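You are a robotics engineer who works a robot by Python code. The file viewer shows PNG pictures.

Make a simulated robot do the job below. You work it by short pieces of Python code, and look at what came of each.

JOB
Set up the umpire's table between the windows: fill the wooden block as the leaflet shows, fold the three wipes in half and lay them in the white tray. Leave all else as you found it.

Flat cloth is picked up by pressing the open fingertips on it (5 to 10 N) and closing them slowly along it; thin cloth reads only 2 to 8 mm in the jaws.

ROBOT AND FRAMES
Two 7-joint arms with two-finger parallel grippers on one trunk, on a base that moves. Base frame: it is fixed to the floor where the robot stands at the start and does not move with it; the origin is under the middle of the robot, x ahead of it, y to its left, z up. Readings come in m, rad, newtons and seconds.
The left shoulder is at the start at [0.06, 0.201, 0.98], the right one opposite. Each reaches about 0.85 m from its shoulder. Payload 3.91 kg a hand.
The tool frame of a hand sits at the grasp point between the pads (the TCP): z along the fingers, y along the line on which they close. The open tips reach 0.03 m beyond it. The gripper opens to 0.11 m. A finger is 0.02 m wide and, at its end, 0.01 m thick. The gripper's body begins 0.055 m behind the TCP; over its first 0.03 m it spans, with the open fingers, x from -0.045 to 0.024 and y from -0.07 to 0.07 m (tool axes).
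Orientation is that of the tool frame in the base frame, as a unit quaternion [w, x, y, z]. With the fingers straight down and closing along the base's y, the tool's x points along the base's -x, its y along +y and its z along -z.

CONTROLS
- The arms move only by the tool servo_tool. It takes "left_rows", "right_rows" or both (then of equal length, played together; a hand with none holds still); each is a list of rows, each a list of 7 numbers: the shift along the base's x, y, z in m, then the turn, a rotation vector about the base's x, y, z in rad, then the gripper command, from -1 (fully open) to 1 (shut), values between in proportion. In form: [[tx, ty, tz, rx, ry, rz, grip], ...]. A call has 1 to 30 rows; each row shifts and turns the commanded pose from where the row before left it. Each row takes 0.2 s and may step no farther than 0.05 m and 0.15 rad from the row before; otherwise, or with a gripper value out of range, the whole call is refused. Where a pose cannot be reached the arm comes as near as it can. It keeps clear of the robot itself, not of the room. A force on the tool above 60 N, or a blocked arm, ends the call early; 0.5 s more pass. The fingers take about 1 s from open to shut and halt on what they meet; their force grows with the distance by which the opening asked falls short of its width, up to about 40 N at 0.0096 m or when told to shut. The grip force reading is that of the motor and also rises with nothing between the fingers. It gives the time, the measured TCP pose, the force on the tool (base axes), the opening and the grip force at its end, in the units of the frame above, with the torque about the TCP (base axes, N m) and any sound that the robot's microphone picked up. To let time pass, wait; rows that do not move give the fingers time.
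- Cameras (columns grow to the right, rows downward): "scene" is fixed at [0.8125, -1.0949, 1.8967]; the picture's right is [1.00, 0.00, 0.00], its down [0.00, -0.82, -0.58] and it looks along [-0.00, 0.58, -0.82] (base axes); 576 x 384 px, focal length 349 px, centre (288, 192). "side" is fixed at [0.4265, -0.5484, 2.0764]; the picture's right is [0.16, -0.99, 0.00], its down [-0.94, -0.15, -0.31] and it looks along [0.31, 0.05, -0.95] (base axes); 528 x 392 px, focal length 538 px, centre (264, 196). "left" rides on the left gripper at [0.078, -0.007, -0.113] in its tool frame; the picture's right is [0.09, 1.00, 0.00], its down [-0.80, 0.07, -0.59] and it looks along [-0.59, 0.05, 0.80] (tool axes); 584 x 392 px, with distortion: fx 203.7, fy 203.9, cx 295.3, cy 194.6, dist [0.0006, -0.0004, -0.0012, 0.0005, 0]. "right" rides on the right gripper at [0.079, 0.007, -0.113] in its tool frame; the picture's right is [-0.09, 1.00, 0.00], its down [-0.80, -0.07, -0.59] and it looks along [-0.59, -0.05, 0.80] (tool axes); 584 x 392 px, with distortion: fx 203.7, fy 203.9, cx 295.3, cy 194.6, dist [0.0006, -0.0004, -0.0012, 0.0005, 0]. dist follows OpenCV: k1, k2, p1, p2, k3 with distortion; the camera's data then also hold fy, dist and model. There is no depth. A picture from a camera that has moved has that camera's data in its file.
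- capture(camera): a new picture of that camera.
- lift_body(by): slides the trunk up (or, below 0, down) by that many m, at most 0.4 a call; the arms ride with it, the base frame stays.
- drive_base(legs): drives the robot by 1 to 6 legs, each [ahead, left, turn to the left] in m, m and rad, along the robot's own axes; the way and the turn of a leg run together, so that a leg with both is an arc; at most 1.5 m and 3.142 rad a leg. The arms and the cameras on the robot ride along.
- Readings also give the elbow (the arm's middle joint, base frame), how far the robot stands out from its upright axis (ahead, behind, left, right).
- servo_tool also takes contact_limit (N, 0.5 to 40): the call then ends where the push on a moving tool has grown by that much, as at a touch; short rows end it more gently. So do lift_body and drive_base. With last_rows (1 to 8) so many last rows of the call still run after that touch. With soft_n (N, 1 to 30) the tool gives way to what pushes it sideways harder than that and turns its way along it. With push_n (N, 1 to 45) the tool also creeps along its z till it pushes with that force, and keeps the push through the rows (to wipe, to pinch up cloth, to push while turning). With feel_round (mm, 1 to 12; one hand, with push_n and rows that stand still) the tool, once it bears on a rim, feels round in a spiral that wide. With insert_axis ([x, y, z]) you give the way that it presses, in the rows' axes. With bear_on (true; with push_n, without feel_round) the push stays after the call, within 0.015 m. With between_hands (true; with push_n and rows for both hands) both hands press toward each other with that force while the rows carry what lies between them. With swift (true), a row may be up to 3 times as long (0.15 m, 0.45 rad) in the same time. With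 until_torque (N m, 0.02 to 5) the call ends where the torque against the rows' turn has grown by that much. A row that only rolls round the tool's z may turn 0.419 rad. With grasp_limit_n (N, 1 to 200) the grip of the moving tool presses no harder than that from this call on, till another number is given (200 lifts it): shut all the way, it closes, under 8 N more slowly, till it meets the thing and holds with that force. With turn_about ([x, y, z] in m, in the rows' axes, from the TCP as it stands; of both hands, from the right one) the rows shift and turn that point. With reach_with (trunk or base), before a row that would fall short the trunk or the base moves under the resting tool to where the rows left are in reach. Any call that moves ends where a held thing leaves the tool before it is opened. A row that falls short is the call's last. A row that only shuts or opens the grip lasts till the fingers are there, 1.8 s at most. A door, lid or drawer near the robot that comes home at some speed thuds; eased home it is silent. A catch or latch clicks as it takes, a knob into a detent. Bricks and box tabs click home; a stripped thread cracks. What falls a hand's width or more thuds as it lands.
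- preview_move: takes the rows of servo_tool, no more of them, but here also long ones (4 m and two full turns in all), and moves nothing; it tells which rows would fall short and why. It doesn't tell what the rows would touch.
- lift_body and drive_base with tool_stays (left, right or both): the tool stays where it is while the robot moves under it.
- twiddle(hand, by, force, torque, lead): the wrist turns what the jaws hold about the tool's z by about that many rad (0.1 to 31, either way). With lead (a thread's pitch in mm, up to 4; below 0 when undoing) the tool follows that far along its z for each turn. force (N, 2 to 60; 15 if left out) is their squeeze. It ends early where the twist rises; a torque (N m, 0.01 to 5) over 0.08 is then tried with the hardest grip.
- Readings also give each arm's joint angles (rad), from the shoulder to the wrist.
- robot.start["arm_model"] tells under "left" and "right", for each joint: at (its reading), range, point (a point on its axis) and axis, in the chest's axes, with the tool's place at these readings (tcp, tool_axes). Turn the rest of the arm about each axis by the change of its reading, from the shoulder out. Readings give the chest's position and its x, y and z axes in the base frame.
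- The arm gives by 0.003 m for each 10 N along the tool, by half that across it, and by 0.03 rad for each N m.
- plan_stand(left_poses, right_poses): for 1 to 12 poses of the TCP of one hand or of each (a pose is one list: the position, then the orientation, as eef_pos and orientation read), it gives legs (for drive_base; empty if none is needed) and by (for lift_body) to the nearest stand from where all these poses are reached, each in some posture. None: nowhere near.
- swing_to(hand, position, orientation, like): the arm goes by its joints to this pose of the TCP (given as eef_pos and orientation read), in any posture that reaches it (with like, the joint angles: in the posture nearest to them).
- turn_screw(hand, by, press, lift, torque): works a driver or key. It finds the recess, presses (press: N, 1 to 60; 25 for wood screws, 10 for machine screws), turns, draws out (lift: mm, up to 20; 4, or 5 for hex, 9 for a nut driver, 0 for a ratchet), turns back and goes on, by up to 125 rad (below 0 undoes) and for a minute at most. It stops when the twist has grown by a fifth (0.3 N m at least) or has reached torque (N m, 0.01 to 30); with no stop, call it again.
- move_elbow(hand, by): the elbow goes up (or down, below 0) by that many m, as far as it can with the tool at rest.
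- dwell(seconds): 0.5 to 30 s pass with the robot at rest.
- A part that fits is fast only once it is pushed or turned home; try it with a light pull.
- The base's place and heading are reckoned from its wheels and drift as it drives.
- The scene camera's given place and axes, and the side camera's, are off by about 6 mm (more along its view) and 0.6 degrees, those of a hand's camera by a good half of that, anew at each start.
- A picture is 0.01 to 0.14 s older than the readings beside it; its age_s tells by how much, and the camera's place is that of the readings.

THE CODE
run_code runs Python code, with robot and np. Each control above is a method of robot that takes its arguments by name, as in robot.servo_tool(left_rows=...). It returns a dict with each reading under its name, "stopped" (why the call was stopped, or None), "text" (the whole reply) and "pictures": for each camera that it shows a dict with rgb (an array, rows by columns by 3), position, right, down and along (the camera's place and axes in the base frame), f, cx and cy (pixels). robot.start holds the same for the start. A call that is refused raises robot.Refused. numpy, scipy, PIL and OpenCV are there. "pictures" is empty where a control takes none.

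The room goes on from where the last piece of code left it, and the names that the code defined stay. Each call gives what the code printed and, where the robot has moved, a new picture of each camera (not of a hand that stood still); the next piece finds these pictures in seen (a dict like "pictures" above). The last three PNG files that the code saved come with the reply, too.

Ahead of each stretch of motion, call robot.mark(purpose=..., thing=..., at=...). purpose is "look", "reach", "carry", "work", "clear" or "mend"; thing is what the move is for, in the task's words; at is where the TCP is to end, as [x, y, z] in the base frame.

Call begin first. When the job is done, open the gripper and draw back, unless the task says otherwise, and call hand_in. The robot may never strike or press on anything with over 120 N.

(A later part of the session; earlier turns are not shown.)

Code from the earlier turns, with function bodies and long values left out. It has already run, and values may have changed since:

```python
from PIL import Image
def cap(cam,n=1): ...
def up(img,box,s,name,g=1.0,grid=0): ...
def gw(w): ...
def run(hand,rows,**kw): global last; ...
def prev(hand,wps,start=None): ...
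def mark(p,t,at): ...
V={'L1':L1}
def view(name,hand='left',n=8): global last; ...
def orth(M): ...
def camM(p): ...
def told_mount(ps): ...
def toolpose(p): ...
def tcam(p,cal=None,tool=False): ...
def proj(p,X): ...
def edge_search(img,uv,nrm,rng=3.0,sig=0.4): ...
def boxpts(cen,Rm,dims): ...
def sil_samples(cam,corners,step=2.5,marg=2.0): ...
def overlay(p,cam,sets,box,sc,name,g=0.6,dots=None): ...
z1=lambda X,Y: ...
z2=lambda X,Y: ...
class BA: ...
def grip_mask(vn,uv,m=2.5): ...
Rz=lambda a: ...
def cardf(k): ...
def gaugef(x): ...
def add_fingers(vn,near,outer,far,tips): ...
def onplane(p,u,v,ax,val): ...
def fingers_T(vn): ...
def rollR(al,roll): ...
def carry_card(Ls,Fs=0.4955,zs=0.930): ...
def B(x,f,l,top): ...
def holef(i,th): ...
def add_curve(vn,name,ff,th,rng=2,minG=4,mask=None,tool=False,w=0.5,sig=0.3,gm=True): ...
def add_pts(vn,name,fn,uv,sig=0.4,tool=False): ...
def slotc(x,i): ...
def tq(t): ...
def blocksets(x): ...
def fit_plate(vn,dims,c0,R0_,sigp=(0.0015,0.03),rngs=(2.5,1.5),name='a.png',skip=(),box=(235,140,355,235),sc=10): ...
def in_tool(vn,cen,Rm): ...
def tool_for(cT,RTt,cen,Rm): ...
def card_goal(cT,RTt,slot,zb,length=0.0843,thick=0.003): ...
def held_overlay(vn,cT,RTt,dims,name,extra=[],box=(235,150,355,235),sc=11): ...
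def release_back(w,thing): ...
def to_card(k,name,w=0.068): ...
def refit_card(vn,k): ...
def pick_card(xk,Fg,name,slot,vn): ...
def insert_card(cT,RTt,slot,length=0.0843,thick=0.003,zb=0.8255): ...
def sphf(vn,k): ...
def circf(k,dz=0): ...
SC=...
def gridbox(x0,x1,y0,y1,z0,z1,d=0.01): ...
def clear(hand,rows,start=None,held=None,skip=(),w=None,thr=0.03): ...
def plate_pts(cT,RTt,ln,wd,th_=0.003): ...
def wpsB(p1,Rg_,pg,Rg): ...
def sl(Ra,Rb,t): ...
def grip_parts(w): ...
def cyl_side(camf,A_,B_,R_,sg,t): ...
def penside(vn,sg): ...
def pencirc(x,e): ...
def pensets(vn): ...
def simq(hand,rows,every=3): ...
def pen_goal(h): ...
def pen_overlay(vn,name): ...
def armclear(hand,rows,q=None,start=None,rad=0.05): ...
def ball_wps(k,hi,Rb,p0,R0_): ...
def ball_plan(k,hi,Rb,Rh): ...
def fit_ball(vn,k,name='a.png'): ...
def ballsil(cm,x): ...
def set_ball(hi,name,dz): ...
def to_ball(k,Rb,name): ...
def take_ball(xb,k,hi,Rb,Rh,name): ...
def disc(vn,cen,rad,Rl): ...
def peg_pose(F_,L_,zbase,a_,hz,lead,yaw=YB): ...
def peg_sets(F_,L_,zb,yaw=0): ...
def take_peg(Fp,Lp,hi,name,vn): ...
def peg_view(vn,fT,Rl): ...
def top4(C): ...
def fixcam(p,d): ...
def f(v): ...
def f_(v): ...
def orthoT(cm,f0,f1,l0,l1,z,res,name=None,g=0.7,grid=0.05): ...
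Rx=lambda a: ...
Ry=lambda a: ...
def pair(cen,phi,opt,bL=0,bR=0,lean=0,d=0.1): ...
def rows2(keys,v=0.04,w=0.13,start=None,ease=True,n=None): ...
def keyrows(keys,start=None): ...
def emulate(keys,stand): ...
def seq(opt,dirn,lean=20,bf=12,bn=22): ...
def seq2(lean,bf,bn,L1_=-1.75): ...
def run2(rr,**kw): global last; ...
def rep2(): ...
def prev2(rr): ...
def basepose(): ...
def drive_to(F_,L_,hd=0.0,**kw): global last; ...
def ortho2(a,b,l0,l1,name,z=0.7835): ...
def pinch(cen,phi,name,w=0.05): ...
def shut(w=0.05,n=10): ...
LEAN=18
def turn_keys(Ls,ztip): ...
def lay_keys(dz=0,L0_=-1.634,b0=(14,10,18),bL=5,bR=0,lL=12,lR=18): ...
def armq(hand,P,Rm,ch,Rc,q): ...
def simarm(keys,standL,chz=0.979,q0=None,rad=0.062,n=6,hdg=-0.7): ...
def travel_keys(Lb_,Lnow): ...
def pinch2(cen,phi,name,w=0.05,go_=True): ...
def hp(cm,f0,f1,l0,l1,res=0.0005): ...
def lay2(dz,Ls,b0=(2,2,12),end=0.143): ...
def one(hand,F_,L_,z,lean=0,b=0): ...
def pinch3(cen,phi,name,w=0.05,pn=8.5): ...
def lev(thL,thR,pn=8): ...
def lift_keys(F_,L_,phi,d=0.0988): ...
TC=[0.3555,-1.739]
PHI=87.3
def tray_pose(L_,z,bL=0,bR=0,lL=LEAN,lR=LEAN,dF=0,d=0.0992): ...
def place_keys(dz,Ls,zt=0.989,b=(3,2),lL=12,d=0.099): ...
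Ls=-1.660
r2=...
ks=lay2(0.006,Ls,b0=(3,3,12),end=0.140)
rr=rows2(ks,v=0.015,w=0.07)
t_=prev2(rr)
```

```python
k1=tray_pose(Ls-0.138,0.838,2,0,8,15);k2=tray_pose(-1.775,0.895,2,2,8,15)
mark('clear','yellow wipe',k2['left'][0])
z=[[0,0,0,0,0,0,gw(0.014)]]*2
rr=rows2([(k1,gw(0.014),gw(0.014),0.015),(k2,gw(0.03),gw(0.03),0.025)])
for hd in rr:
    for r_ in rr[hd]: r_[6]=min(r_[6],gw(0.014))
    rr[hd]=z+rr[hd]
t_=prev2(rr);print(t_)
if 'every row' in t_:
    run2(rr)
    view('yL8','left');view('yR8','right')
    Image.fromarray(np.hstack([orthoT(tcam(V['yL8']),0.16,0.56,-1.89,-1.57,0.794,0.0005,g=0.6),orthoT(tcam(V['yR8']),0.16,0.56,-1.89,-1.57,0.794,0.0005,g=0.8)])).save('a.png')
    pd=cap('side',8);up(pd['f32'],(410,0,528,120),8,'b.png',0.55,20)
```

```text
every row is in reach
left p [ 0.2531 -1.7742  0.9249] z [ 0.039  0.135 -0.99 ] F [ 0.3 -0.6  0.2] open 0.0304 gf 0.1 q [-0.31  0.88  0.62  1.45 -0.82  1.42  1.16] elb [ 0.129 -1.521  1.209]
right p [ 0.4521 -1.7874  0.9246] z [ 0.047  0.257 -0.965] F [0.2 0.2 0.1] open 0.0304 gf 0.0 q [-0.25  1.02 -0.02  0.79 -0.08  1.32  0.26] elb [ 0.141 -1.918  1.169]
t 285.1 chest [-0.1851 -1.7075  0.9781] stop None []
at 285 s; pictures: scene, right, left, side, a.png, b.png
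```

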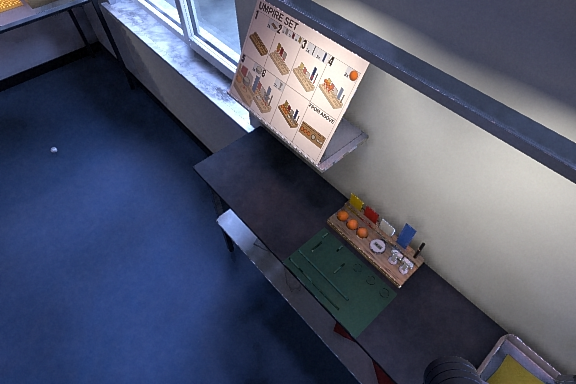

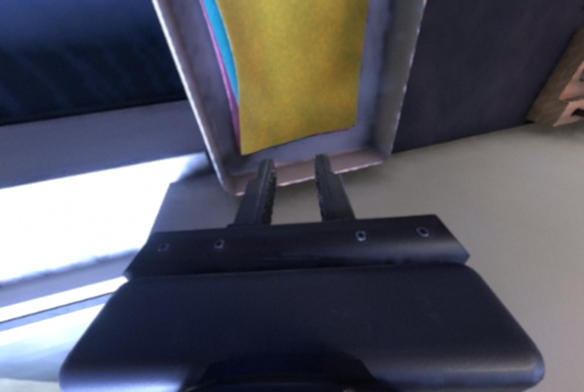

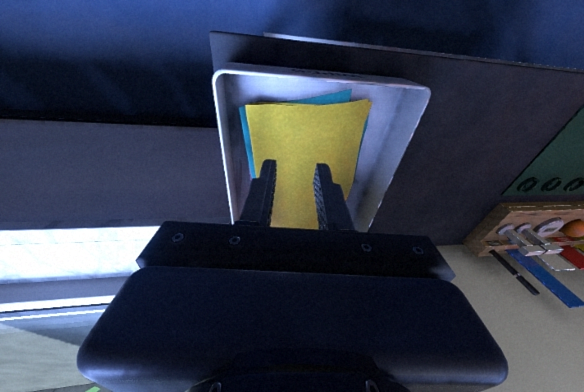

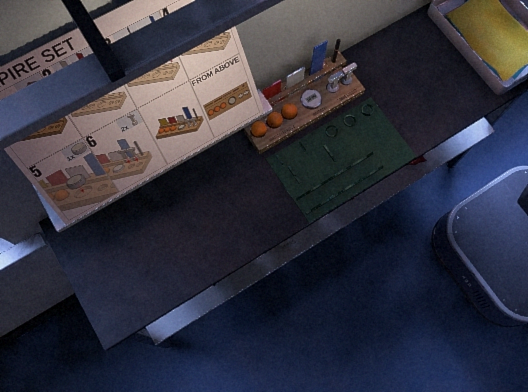

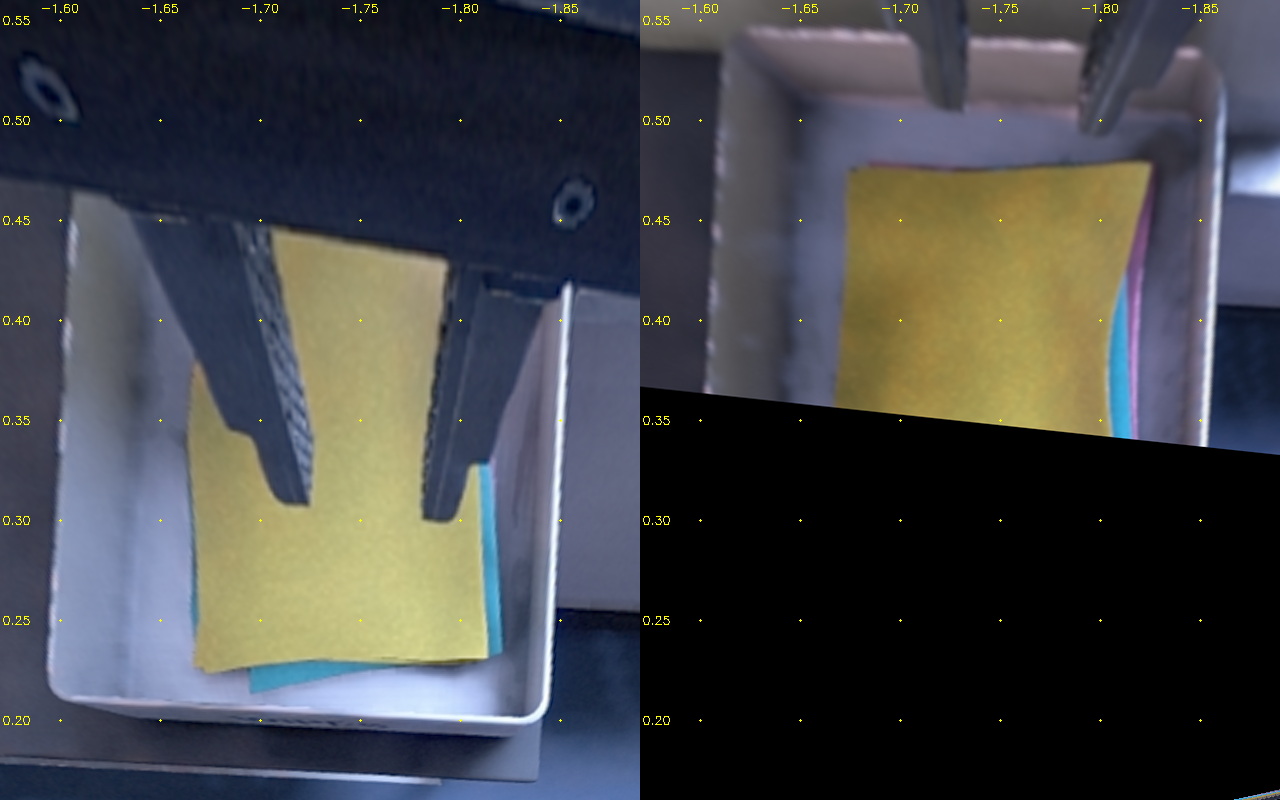

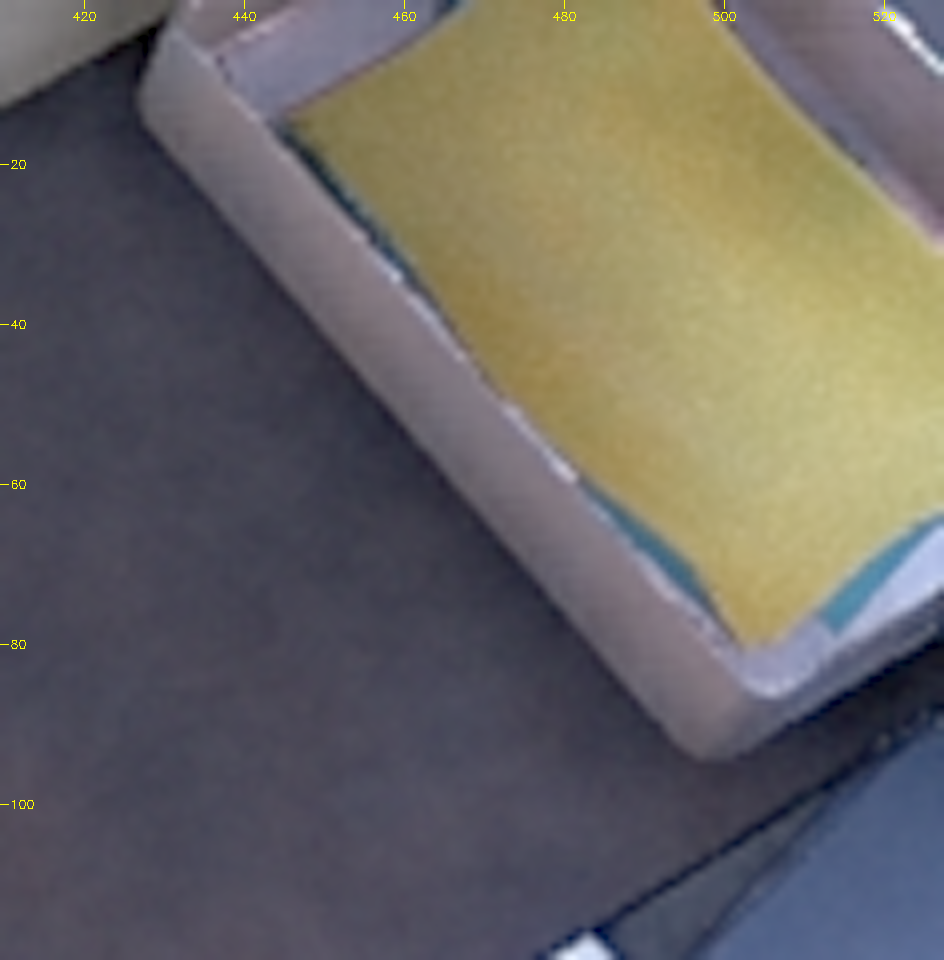

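```python
ka={'left':one('left',0.215,-1.69,0.945,3,8),'right':one('right',0.39,-1.82,0.95,8,8)}
kb={'left':one('left',0.165,-1.58,0.98,0,15),'right':one('right',0.20,-1.88,0.985,0,15)}
rr=rows2([(ka,gw(0.07),gw(0.07)),(kb,-1,-1)],v=0.04,w=0.12);t_=prev2(rr);print(len(rr['left']),t_)
for hd in rr: clear(hd,rr[hd],thr=0.06)
if 'every row' in t_:
    mark('clear','yellow wipe',kb['left'][0]);run2(rr)
    view('fL','left');view('fR','right')
    ps=cap('scene',10);pd=cap('side',10)
    up(pd['f32'],(240,30,380,160),7,'a.png',0.6)
    up(ps['f32'],(320,185,435,295),8,'b.png',0.7)
    up(ps['f32'],(222,0,380,175),6,'c.png',0.9)
```

```text
9 every row is in reach
9 rows; 
9 rows; wrist-wall 44mm@0, body-wall 49mm@0
left p [ 0.1574 -1.5799  1.0088] z [ 0.26  -0.005 -0.966] F [ 0.  -0.6  0.4] open 0.11 gf 0.0 q [ 0.21 -0.06  0.72  2.1  -0.45  1.07  0.71] elb [-0.134 -1.396  1.298]
right p [ 0.1921 -1.8796  1.0136] z [ 0.26  -0.004 -0.966] F [0.8 0.4 0.8] open 0.1096 gf 0.0 q [-0.55  0.05 -0.13  1.96 -0.47  1.06  0.55] elb [-0.127 -2.019  1.3  ]
t 287.4 chest [-0.1866 -1.7071  0.9791] stop None []
at 287 s; pictures: scene, right, left, side, a.png, b.png, c.png
```

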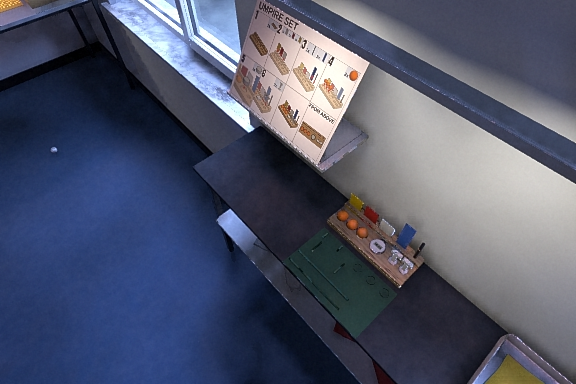

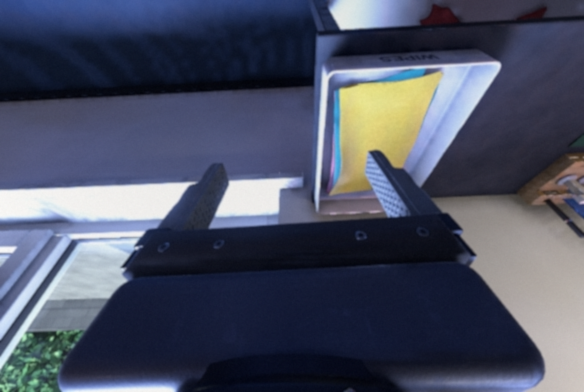

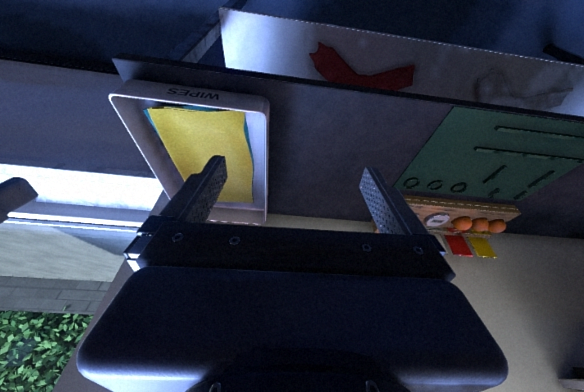

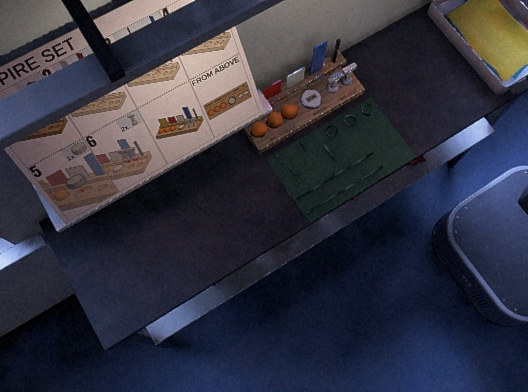

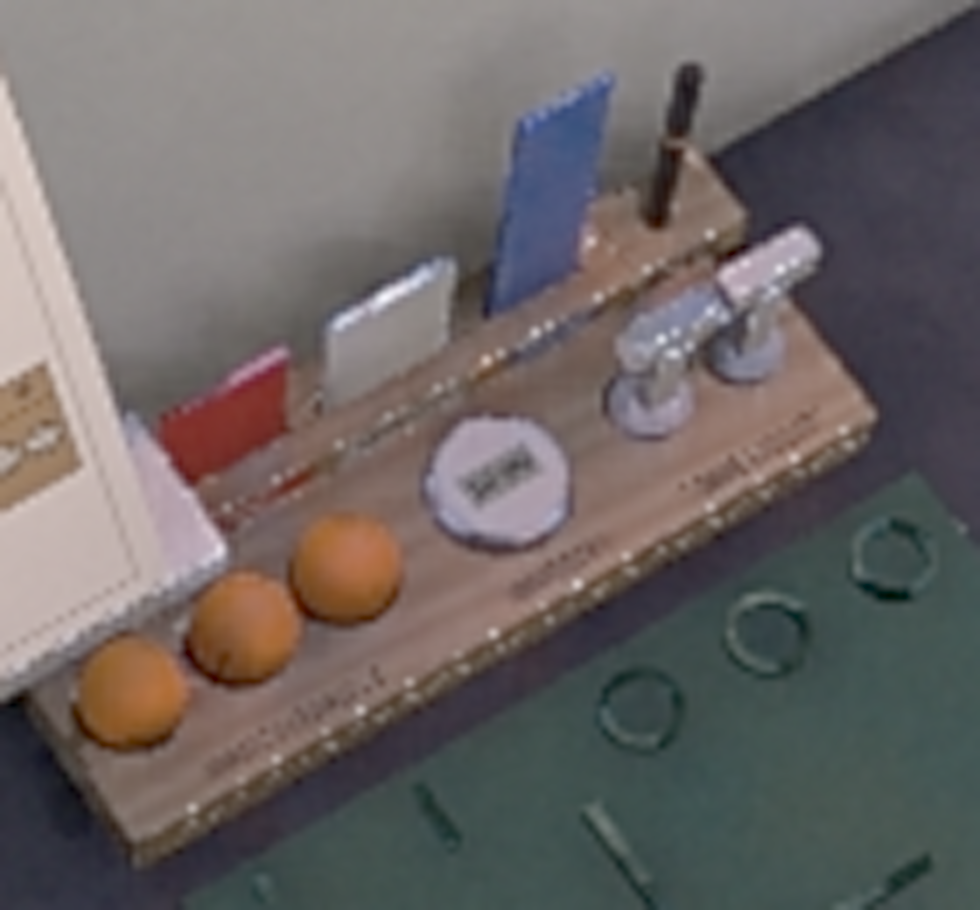

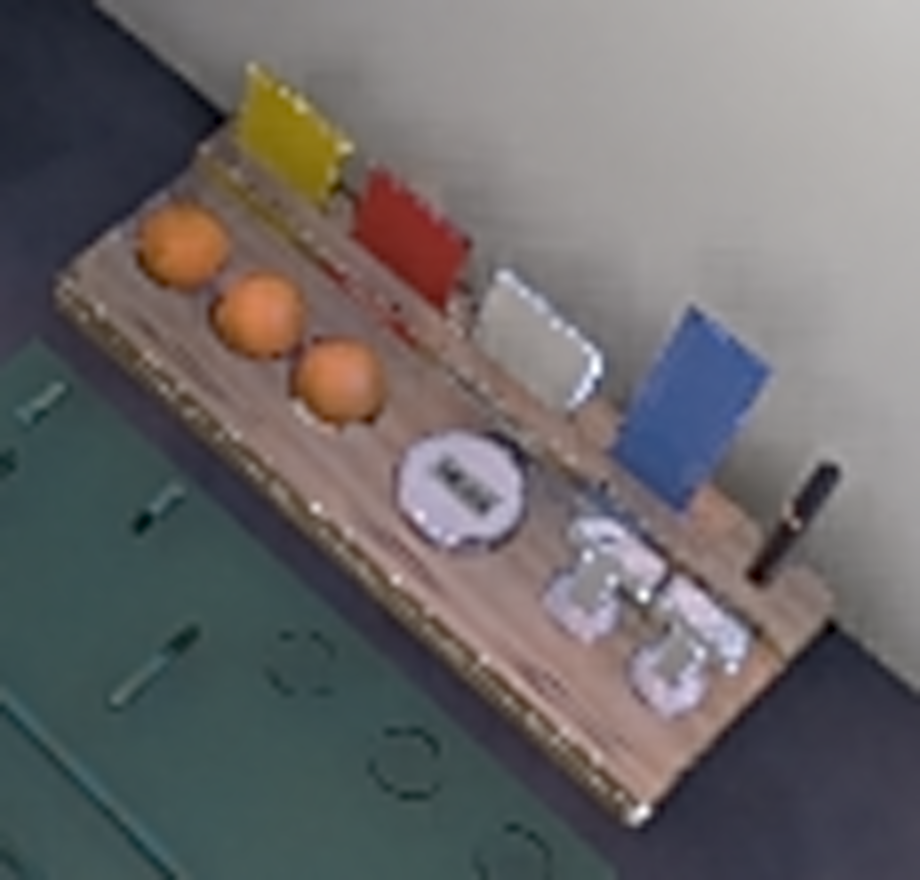

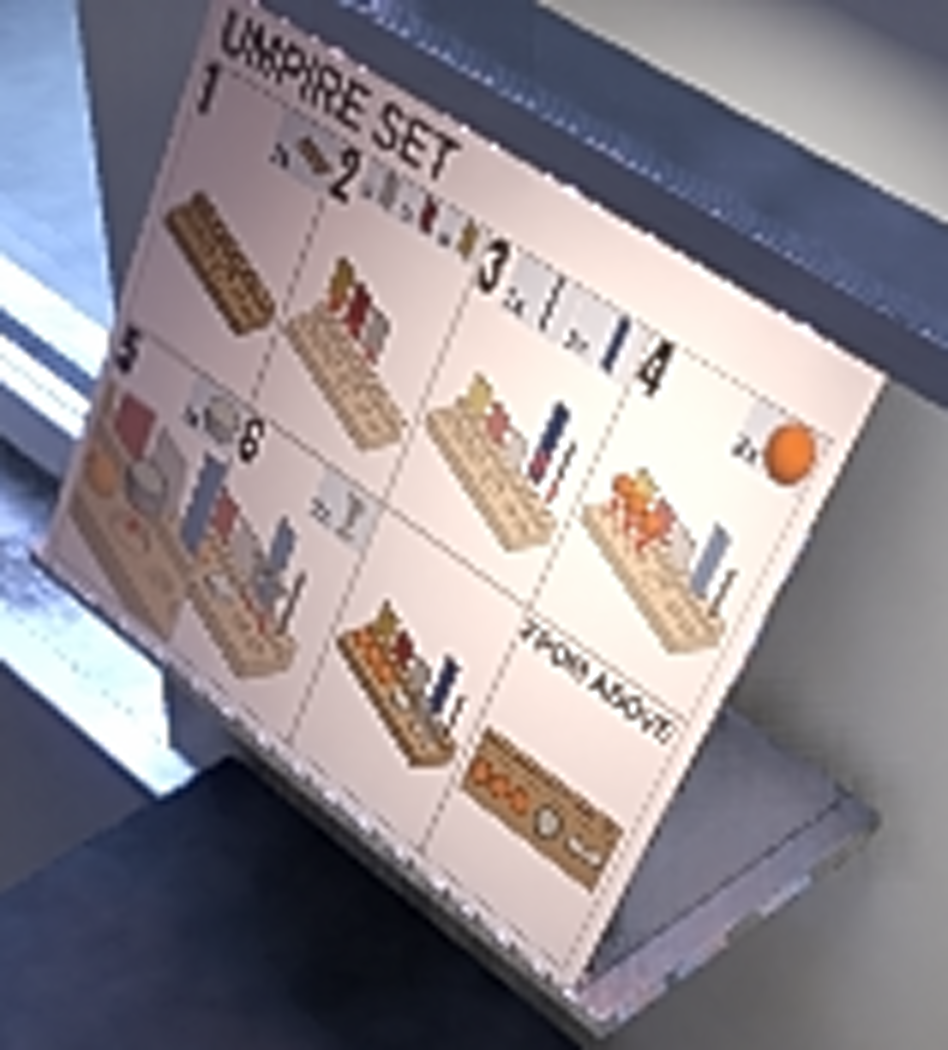

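Request:
hand_in()

```text
Handed in.
```

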